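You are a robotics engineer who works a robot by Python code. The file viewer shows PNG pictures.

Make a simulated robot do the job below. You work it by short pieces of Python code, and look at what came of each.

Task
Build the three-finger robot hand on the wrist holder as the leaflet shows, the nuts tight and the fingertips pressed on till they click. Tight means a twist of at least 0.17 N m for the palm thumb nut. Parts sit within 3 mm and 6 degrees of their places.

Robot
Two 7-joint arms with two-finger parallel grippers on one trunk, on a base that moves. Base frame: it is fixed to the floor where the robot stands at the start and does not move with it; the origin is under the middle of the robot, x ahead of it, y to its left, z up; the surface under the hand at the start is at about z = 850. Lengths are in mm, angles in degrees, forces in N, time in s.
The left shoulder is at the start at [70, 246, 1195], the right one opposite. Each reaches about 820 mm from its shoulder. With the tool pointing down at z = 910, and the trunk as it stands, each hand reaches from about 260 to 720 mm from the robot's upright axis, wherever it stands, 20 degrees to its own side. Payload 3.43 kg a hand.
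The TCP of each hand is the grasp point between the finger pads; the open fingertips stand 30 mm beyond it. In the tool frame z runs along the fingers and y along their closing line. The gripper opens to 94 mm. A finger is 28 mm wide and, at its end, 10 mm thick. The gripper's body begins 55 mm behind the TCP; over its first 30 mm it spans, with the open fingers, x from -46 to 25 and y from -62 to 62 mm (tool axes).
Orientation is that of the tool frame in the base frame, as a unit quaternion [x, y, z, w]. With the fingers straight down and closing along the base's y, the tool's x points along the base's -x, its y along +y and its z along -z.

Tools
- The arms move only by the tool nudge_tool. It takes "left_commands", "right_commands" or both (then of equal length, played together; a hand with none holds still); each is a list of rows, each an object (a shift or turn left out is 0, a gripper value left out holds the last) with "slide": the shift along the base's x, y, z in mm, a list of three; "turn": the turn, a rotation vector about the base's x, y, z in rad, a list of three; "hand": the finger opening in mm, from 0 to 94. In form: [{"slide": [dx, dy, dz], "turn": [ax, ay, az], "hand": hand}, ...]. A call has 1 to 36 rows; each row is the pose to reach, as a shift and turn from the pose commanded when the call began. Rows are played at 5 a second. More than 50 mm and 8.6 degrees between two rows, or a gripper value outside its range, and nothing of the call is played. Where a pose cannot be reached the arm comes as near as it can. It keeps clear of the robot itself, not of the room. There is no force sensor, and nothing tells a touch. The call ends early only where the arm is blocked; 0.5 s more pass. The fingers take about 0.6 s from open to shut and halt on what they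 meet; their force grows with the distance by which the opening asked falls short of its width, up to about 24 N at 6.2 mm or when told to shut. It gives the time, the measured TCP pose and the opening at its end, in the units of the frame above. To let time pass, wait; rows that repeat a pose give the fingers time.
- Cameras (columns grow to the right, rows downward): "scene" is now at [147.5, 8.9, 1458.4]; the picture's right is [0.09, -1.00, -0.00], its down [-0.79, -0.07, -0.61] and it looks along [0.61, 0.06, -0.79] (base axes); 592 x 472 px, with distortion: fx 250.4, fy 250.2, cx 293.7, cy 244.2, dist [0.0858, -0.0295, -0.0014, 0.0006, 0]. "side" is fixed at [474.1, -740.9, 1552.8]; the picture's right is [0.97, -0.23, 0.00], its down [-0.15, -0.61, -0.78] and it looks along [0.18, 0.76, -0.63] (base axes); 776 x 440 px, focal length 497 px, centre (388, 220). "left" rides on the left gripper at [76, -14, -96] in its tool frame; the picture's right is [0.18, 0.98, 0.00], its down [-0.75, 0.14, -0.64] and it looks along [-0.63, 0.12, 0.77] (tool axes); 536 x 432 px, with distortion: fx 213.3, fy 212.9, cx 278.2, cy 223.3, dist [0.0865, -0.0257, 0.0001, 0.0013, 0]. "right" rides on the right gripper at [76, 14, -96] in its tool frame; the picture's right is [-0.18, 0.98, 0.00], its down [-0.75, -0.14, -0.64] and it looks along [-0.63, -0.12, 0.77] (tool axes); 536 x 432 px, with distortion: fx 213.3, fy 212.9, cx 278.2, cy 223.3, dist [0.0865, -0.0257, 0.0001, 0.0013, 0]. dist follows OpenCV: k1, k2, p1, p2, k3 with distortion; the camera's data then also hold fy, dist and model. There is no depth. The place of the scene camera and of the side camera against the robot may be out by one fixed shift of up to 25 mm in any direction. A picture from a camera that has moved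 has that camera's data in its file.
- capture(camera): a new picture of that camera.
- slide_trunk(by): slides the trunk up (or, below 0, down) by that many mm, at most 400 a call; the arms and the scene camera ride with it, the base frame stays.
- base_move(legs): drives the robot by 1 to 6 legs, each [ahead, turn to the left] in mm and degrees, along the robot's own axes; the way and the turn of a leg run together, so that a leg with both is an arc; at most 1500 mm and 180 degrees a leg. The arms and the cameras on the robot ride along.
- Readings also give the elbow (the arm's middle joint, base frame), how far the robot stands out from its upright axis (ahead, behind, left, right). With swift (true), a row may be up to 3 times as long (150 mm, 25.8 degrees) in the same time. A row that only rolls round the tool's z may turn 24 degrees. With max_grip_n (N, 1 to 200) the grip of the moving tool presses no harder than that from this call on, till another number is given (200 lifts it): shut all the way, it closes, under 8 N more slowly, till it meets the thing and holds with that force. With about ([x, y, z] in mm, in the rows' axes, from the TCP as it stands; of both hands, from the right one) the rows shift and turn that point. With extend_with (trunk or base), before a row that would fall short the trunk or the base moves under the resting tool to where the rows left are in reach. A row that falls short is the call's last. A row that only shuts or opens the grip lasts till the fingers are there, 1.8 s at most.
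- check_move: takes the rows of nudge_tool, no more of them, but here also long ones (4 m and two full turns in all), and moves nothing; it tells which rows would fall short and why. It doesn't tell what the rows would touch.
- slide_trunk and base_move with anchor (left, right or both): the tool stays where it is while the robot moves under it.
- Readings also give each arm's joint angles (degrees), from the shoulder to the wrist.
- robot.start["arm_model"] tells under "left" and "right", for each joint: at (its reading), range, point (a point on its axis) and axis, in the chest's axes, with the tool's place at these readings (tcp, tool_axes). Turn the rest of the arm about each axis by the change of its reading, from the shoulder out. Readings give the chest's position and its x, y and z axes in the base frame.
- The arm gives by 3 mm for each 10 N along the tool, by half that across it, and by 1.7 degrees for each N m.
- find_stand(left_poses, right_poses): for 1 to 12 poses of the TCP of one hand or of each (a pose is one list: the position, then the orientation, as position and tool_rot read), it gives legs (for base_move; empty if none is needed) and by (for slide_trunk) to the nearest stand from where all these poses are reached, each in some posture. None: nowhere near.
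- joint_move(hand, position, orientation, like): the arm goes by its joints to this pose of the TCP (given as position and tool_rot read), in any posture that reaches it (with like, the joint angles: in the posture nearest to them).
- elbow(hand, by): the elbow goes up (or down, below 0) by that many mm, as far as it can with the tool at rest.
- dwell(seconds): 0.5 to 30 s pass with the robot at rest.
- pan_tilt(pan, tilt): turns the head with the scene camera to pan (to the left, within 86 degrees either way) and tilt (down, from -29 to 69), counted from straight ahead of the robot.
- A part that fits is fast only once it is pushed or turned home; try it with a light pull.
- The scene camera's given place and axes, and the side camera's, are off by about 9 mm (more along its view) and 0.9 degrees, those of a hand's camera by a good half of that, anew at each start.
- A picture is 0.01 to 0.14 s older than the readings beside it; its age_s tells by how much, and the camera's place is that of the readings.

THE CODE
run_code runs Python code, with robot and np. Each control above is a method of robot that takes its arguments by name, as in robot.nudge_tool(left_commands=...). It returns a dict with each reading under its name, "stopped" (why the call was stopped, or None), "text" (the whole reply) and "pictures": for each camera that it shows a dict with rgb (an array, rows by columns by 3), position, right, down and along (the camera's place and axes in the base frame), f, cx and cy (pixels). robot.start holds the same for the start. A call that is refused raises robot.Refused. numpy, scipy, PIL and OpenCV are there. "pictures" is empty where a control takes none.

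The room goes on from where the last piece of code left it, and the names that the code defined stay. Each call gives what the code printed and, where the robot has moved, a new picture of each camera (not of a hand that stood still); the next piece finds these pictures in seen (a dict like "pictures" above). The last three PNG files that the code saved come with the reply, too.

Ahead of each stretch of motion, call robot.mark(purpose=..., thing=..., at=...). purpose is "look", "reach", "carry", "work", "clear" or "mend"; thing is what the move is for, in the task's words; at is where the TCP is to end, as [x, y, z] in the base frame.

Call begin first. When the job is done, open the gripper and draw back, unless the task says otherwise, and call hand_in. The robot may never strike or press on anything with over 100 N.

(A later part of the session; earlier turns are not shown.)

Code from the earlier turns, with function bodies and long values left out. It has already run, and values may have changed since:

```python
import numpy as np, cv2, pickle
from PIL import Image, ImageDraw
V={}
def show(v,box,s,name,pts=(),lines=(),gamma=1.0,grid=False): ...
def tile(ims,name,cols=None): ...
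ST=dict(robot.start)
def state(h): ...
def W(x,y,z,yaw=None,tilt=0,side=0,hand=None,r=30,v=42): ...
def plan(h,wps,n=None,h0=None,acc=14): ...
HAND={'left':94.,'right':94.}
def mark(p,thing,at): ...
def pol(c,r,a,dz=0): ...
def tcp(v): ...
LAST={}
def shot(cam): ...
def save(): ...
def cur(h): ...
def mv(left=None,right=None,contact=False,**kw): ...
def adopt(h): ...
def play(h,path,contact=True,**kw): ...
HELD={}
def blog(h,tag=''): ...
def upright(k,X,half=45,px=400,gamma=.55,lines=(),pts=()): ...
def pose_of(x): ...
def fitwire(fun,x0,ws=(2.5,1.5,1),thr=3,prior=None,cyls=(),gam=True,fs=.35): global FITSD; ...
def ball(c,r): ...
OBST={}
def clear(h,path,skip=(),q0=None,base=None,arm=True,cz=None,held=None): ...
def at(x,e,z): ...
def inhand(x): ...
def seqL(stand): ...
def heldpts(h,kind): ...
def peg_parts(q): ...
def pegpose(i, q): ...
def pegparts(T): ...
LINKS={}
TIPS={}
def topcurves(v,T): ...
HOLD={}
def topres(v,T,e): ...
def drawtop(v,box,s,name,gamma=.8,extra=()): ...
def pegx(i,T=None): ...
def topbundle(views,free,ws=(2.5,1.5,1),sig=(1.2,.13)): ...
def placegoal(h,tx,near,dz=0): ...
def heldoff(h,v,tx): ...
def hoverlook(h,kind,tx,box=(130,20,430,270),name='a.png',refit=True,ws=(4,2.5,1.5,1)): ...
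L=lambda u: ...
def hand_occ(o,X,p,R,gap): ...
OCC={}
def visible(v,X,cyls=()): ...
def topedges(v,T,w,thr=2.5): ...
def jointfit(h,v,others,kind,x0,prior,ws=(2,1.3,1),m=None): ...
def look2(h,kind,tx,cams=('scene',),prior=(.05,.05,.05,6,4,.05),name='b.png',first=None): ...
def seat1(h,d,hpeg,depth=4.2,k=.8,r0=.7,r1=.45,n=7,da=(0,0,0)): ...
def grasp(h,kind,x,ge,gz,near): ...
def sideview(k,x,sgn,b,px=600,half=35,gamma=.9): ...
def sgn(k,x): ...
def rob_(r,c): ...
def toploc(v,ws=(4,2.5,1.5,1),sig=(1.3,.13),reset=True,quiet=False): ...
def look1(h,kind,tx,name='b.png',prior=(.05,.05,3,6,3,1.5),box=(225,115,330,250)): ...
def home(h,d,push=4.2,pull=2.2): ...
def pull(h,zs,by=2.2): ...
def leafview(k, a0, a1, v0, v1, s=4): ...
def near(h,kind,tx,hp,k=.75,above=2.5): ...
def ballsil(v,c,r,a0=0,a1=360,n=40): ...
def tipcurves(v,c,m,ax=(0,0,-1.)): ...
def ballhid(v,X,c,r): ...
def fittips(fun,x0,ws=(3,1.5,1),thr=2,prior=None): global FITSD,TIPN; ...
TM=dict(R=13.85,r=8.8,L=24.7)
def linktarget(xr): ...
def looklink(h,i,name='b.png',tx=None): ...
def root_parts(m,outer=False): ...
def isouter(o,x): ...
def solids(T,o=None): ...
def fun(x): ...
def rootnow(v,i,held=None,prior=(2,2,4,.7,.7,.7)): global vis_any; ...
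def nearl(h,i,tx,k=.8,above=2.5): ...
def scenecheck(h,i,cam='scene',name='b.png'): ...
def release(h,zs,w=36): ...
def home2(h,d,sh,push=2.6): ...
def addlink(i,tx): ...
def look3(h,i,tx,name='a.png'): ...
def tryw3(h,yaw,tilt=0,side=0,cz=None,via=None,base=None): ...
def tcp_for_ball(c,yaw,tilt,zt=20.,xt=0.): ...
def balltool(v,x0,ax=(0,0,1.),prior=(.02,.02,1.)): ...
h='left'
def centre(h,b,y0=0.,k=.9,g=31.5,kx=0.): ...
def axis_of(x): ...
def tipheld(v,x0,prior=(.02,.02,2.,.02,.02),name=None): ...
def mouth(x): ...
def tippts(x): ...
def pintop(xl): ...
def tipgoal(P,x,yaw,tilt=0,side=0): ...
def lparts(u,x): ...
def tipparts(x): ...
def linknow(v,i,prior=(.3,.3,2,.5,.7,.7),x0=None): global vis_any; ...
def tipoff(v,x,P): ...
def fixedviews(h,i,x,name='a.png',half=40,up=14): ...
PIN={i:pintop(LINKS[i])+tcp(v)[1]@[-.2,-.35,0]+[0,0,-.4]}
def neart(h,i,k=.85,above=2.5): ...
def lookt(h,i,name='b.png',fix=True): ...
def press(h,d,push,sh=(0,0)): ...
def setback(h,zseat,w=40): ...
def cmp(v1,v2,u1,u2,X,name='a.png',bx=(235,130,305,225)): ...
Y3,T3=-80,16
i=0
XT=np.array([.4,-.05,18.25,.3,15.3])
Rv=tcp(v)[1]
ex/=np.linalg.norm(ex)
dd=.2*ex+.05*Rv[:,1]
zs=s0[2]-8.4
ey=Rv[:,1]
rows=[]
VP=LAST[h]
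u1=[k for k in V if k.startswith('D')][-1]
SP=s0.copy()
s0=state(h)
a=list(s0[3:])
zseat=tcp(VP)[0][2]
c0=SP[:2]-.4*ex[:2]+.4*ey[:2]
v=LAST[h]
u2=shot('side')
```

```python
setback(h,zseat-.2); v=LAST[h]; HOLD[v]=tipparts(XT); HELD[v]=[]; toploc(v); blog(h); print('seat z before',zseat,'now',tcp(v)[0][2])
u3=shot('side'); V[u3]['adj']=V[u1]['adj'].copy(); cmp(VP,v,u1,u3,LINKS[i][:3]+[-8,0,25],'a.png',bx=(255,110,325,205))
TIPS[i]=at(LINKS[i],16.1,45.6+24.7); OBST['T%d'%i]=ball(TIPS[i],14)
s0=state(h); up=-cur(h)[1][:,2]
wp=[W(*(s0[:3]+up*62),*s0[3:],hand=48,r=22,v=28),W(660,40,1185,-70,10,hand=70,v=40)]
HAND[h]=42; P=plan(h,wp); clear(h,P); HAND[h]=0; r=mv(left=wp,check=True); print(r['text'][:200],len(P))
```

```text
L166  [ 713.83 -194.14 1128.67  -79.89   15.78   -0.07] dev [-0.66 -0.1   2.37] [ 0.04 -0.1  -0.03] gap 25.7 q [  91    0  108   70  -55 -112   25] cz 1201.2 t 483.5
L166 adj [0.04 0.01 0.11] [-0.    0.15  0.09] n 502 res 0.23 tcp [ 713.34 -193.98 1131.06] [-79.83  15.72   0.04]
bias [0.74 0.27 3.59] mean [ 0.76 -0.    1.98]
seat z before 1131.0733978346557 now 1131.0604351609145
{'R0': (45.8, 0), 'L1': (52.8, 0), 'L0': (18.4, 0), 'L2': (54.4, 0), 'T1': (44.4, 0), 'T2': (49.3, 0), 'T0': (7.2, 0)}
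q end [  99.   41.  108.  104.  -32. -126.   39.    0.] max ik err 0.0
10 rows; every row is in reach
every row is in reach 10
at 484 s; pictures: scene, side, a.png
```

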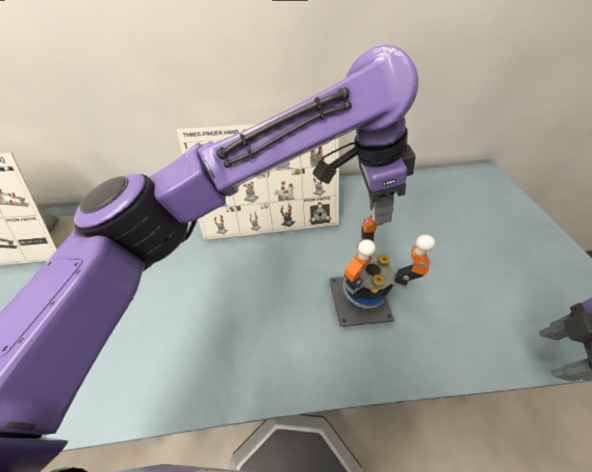

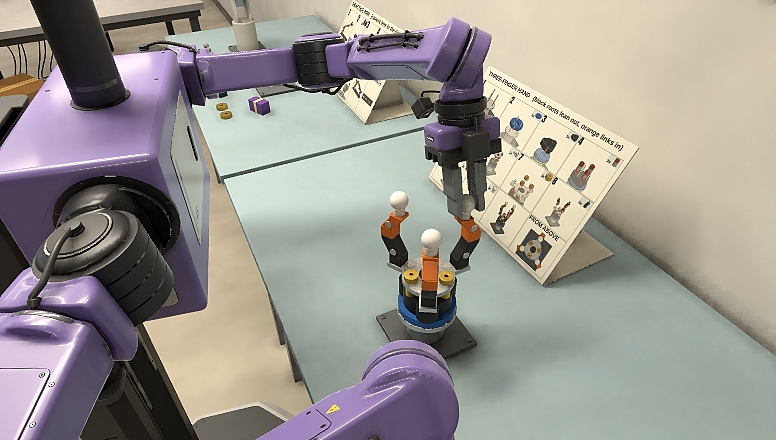

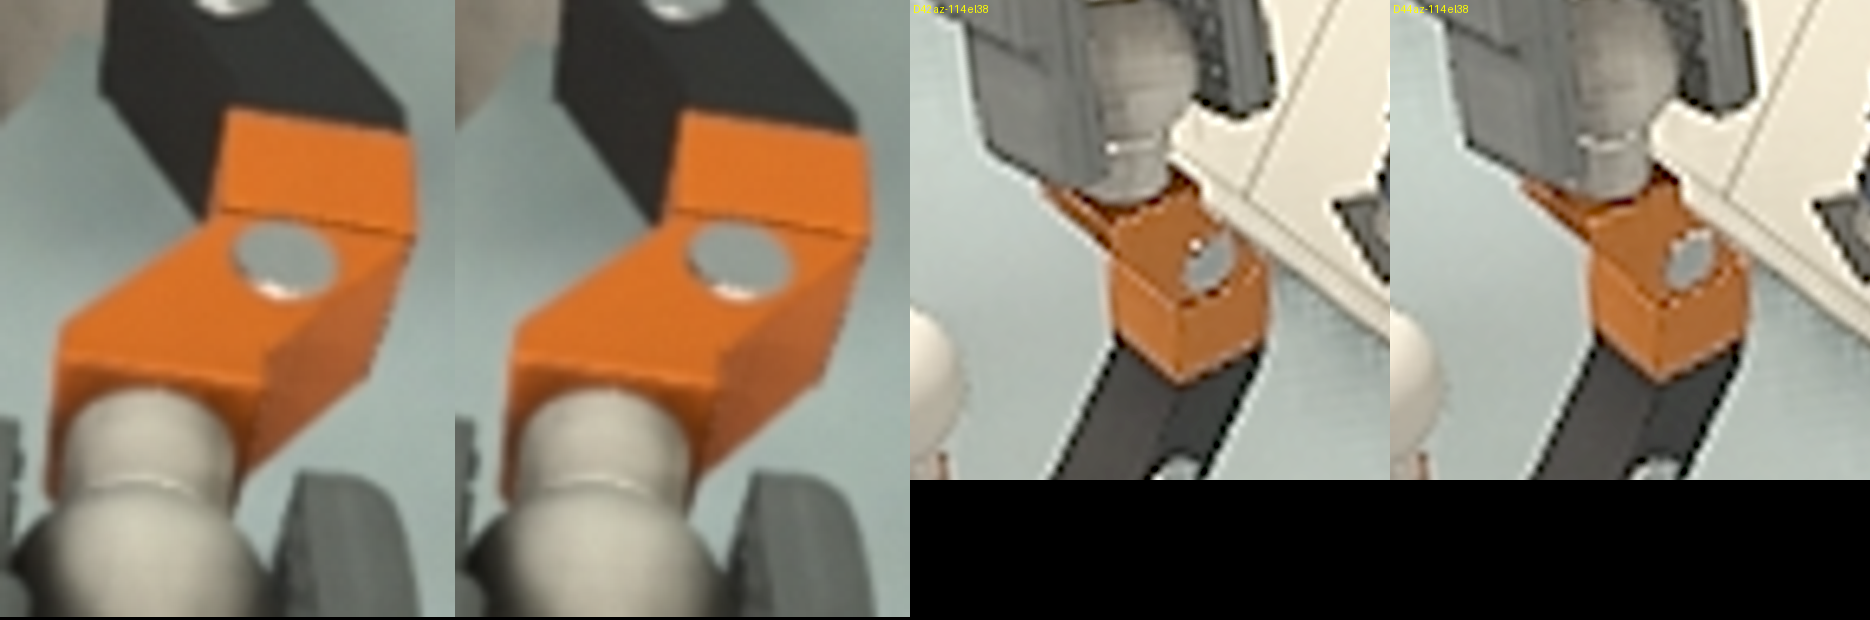

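```python
mark('clear','white fingertip',[660,40,1185]); release(h,zseat-.4,42); mv(left=wp)
v=LAST[h]; us=shot('scene'); ud=shot('side'); HELD[v]=[]
for u in(us,ud): OCC[u]=[(*tcp(v),70)]; toploc(u,ws=(2,1.5,1),sig=(2,.15))
toploc(v)
for j in range(3):
    x,res,n=fittips(lambda x:[(u,x,TM,(0,0,-1.)) for u in(us,ud)],TIPS[j],ws=(2,1.3,1)); nom=np.r_[pol([659.3,-210.6,0],56.1,12.4+120*j)[:2],0]
    xl,r2,n2=fitwire(lambda y:[(u,lparts(u,LINKS[j]),*pose_of(y),[]) for u in(us,ud)],np.r_[LINKS[j],0,0],ws=(1.5,1),thr=2,prior=np.array([.1,.1,.1,.3,.3,.3]))
    print(j,'ball - nominal xy, z',x-nom,res,'| link',xl-np.r_[LINKS[j],0,0],r2)
tile([upright(u,[659,-210,1030],135,620,gamma=.8) for u in(us,ud,v)],'a.png')
im=Image.new('RGB',(1800,600)); [im.paste(upright(ud,TIPS[j]-[0,0,22],45,600,gamma=1.),(600*j,0)) for j in range(3)]; im.save('b.png'); save()
```

```text
L167  [ 713.83 -194.14 1131.27  -79.89   15.78   -0.07] dev [ 0.02 -1.15 -1.18] [ 0.04 -0.02 -0.14] gap 42.0 q [  91    0  108   70  -55 -112   25] cz 1201.5 t 484.4
L168  [ 659.51   40.64 1183.14  -69.95    9.81    0.01] dev [-0.55  0.72 -2.11] [0.2  0.06 0.06] gap 69.9 q [ 100   42  107  105  -31 -126   40] cz 1196.5 t 487.0
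S42 adj [-0.01 -0.   -0.  ] [0.66 0.29 0.66] n 444 res 0.12
D45 adj [-0.02  0.02  0.02] [ 0.14 -0.82  2.07] n 540 res 0.22
L168 adj [-0.07  0.03  0.05] [ 0.92 -0.05  0.77] n 245 res 0.13 tcp [ 660.46   40.53 1183.98] [-69.89   9.87  -0.05]
0 ball - nominal xy, z [  -0.09   -0.26 1113.87] 0.22 | link [ 0.25  0.47 -0.11 -0.07  0.6  -0.4 ] 0.16
1 ball - nominal xy, z [   0.21    0.14 1113.62] 0.22 | link [ 0.18 -0.19 -0.31 -0.64  0.43 -0.31] 0.14
2 ball - nominal xy, z [  -0.48   -0.62 1113.63] 0.19 | link [-0.32  0.32 -0.51  1.27  1.33  0.73] 0.22
at 487 s; pictures: scene, left, side, a.png, b.png
```

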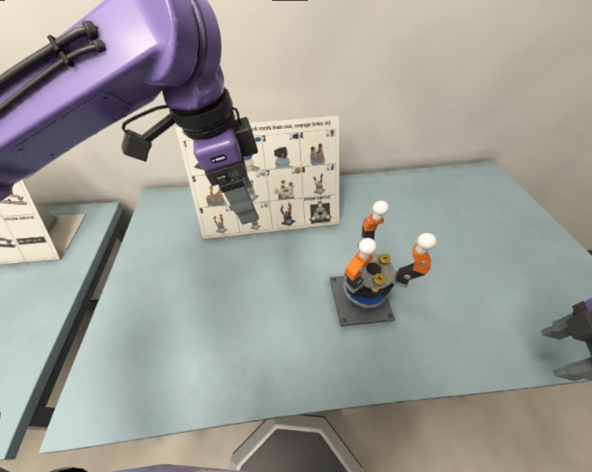

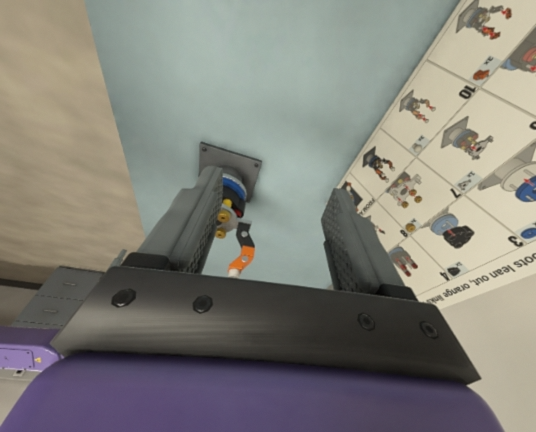

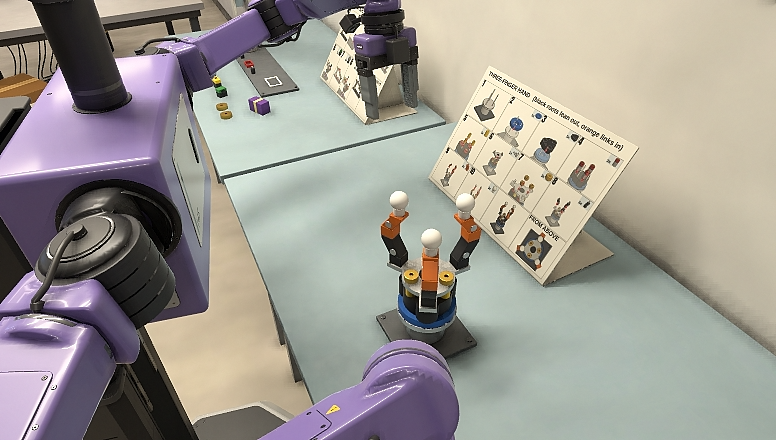

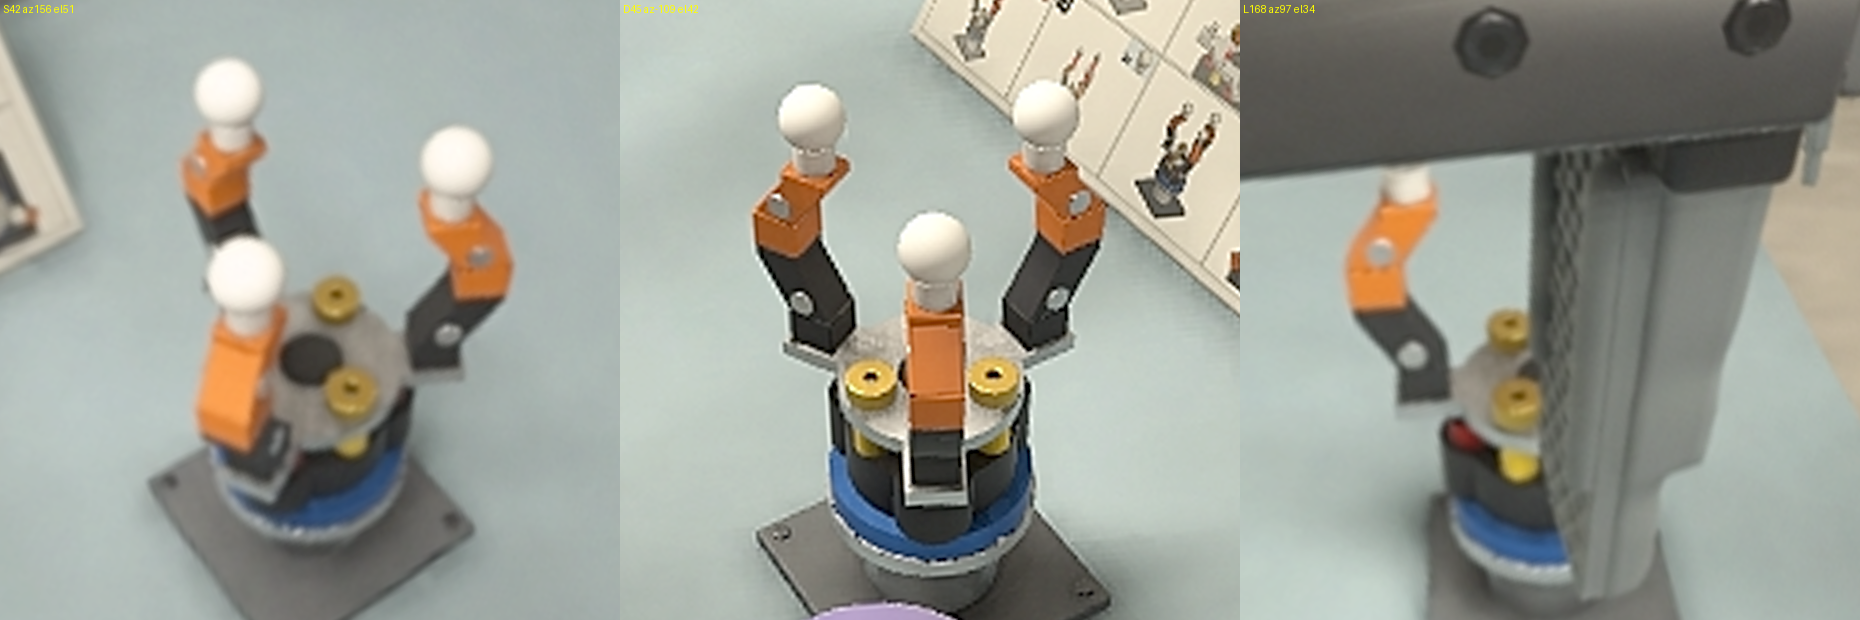

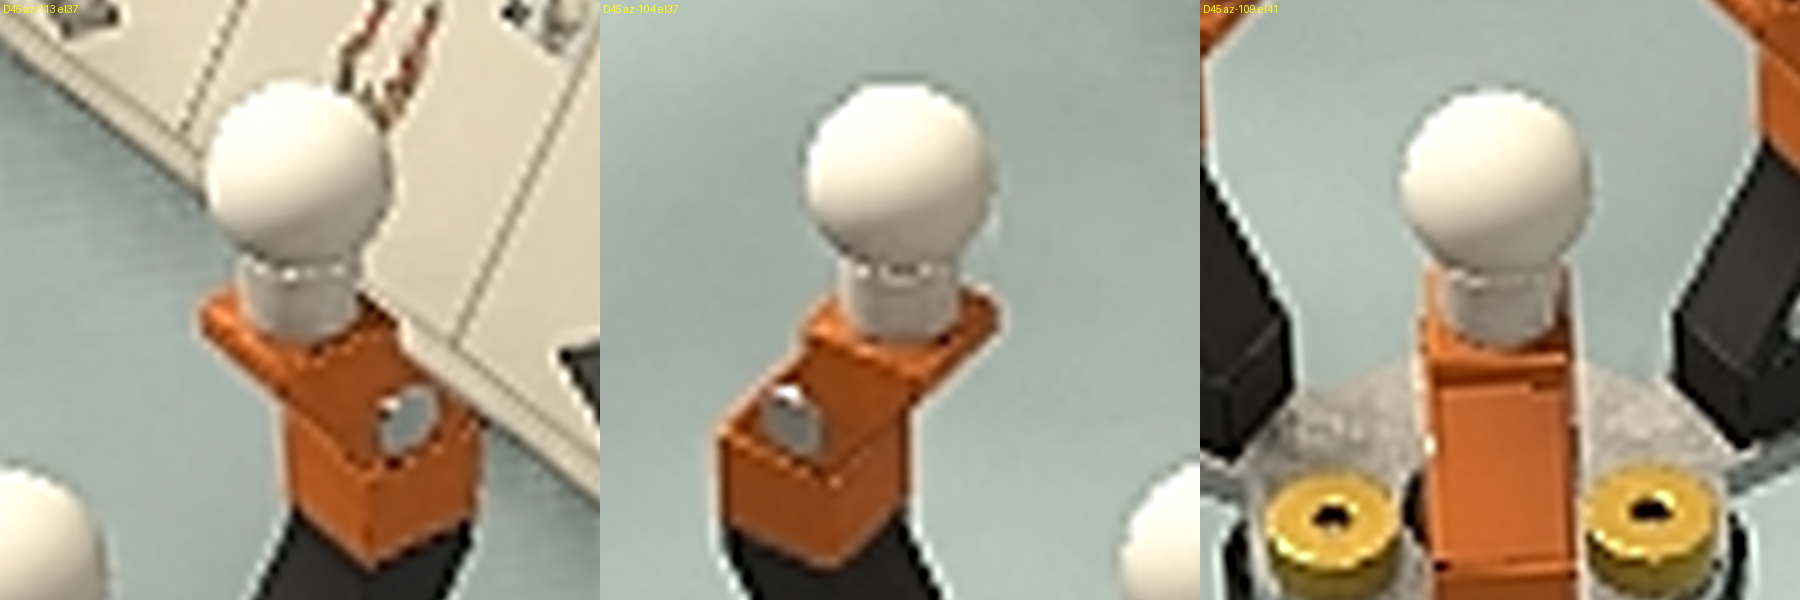

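```python
T=[upright('L158',[680,-185,945],60,620,gamma=.6),upright('L161',[665,-200,965],75,620,gamma=.6),upright(ud,[659,-210,950],80,620,gamma=.65)]
im=Image.new('RGB',(1860,620)); [im.paste(t,(620*k,0)) for k,t in enumerate(T)]; im.save('a.png')
show(ud,(420,55,650,295),5,'b.png',gamma=1.1)
print(ST['left_finger_gap'],ST['right_finger_gap'],state('left'),state('right'))
```

```text
69.9 59.1 [ 659.51   40.64 1183.14  -69.95    9.81    0.01] [ 539.16 -518.08  982.9  -280.02   -0.15    0.02]
at 487 s; pictures: a.png, b.png
```

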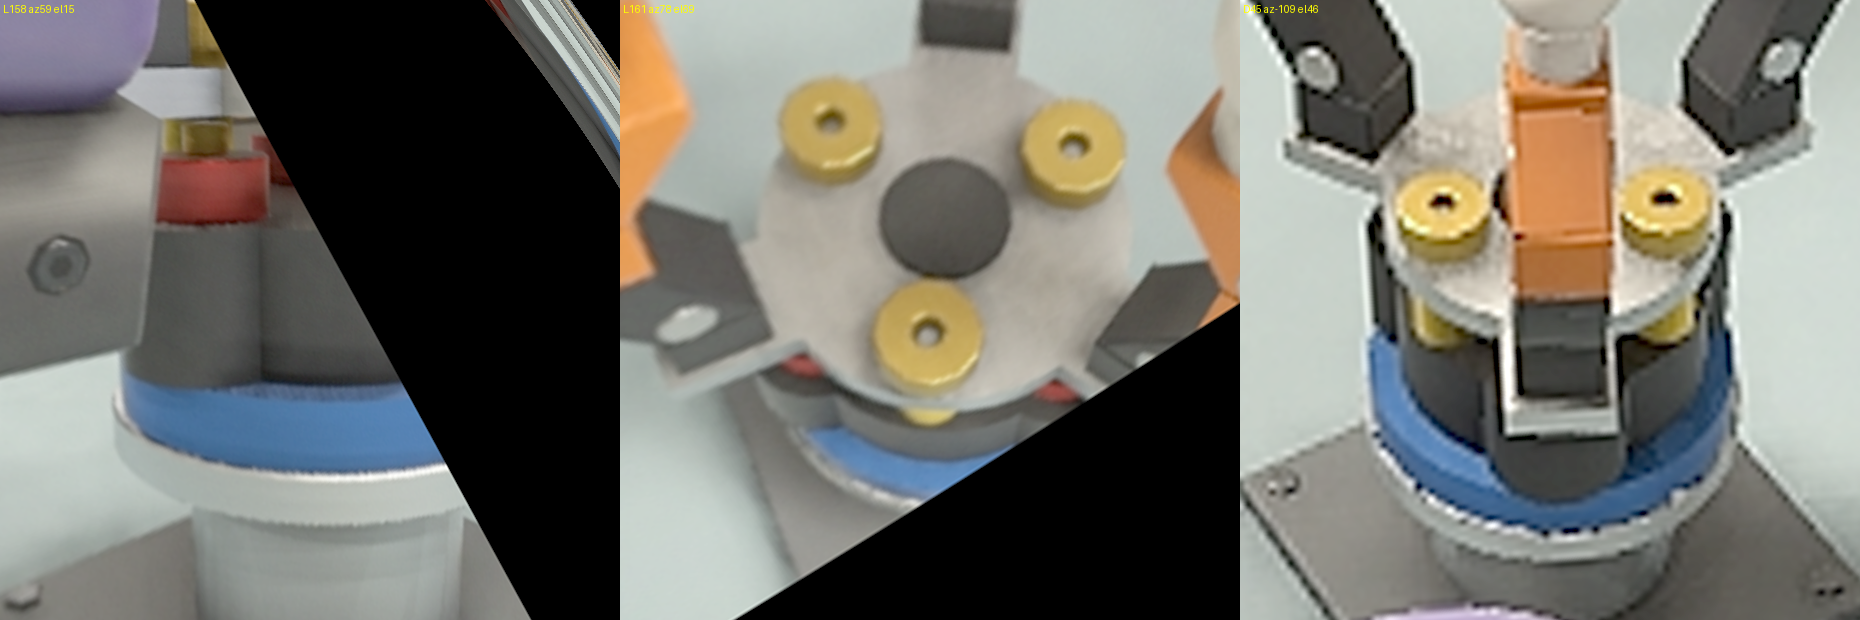

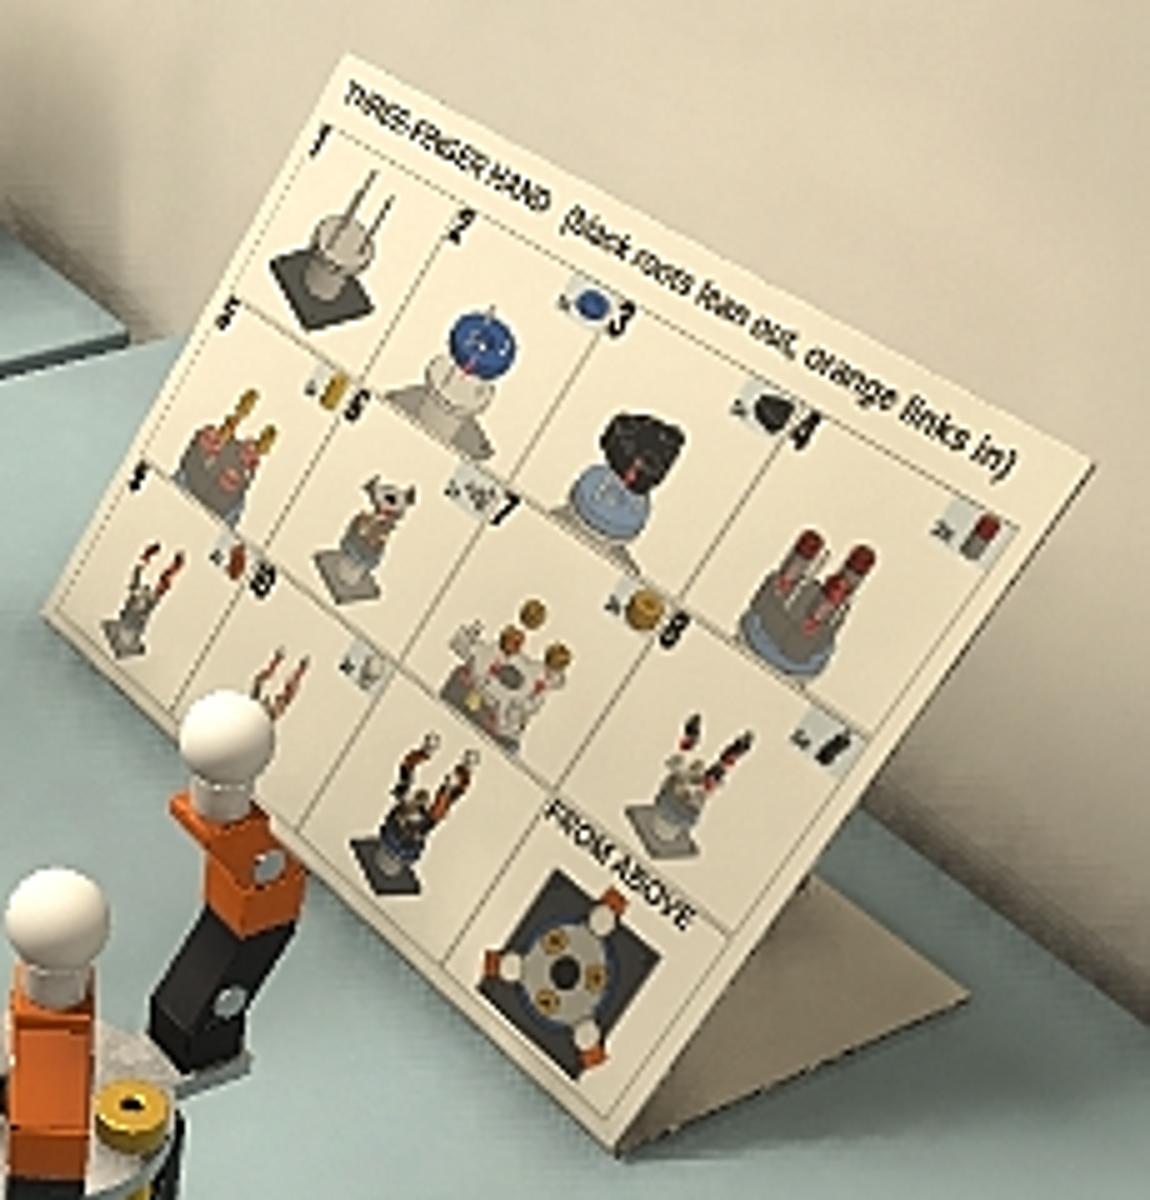

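Request:
hand_in()

```text
Handed in.
```

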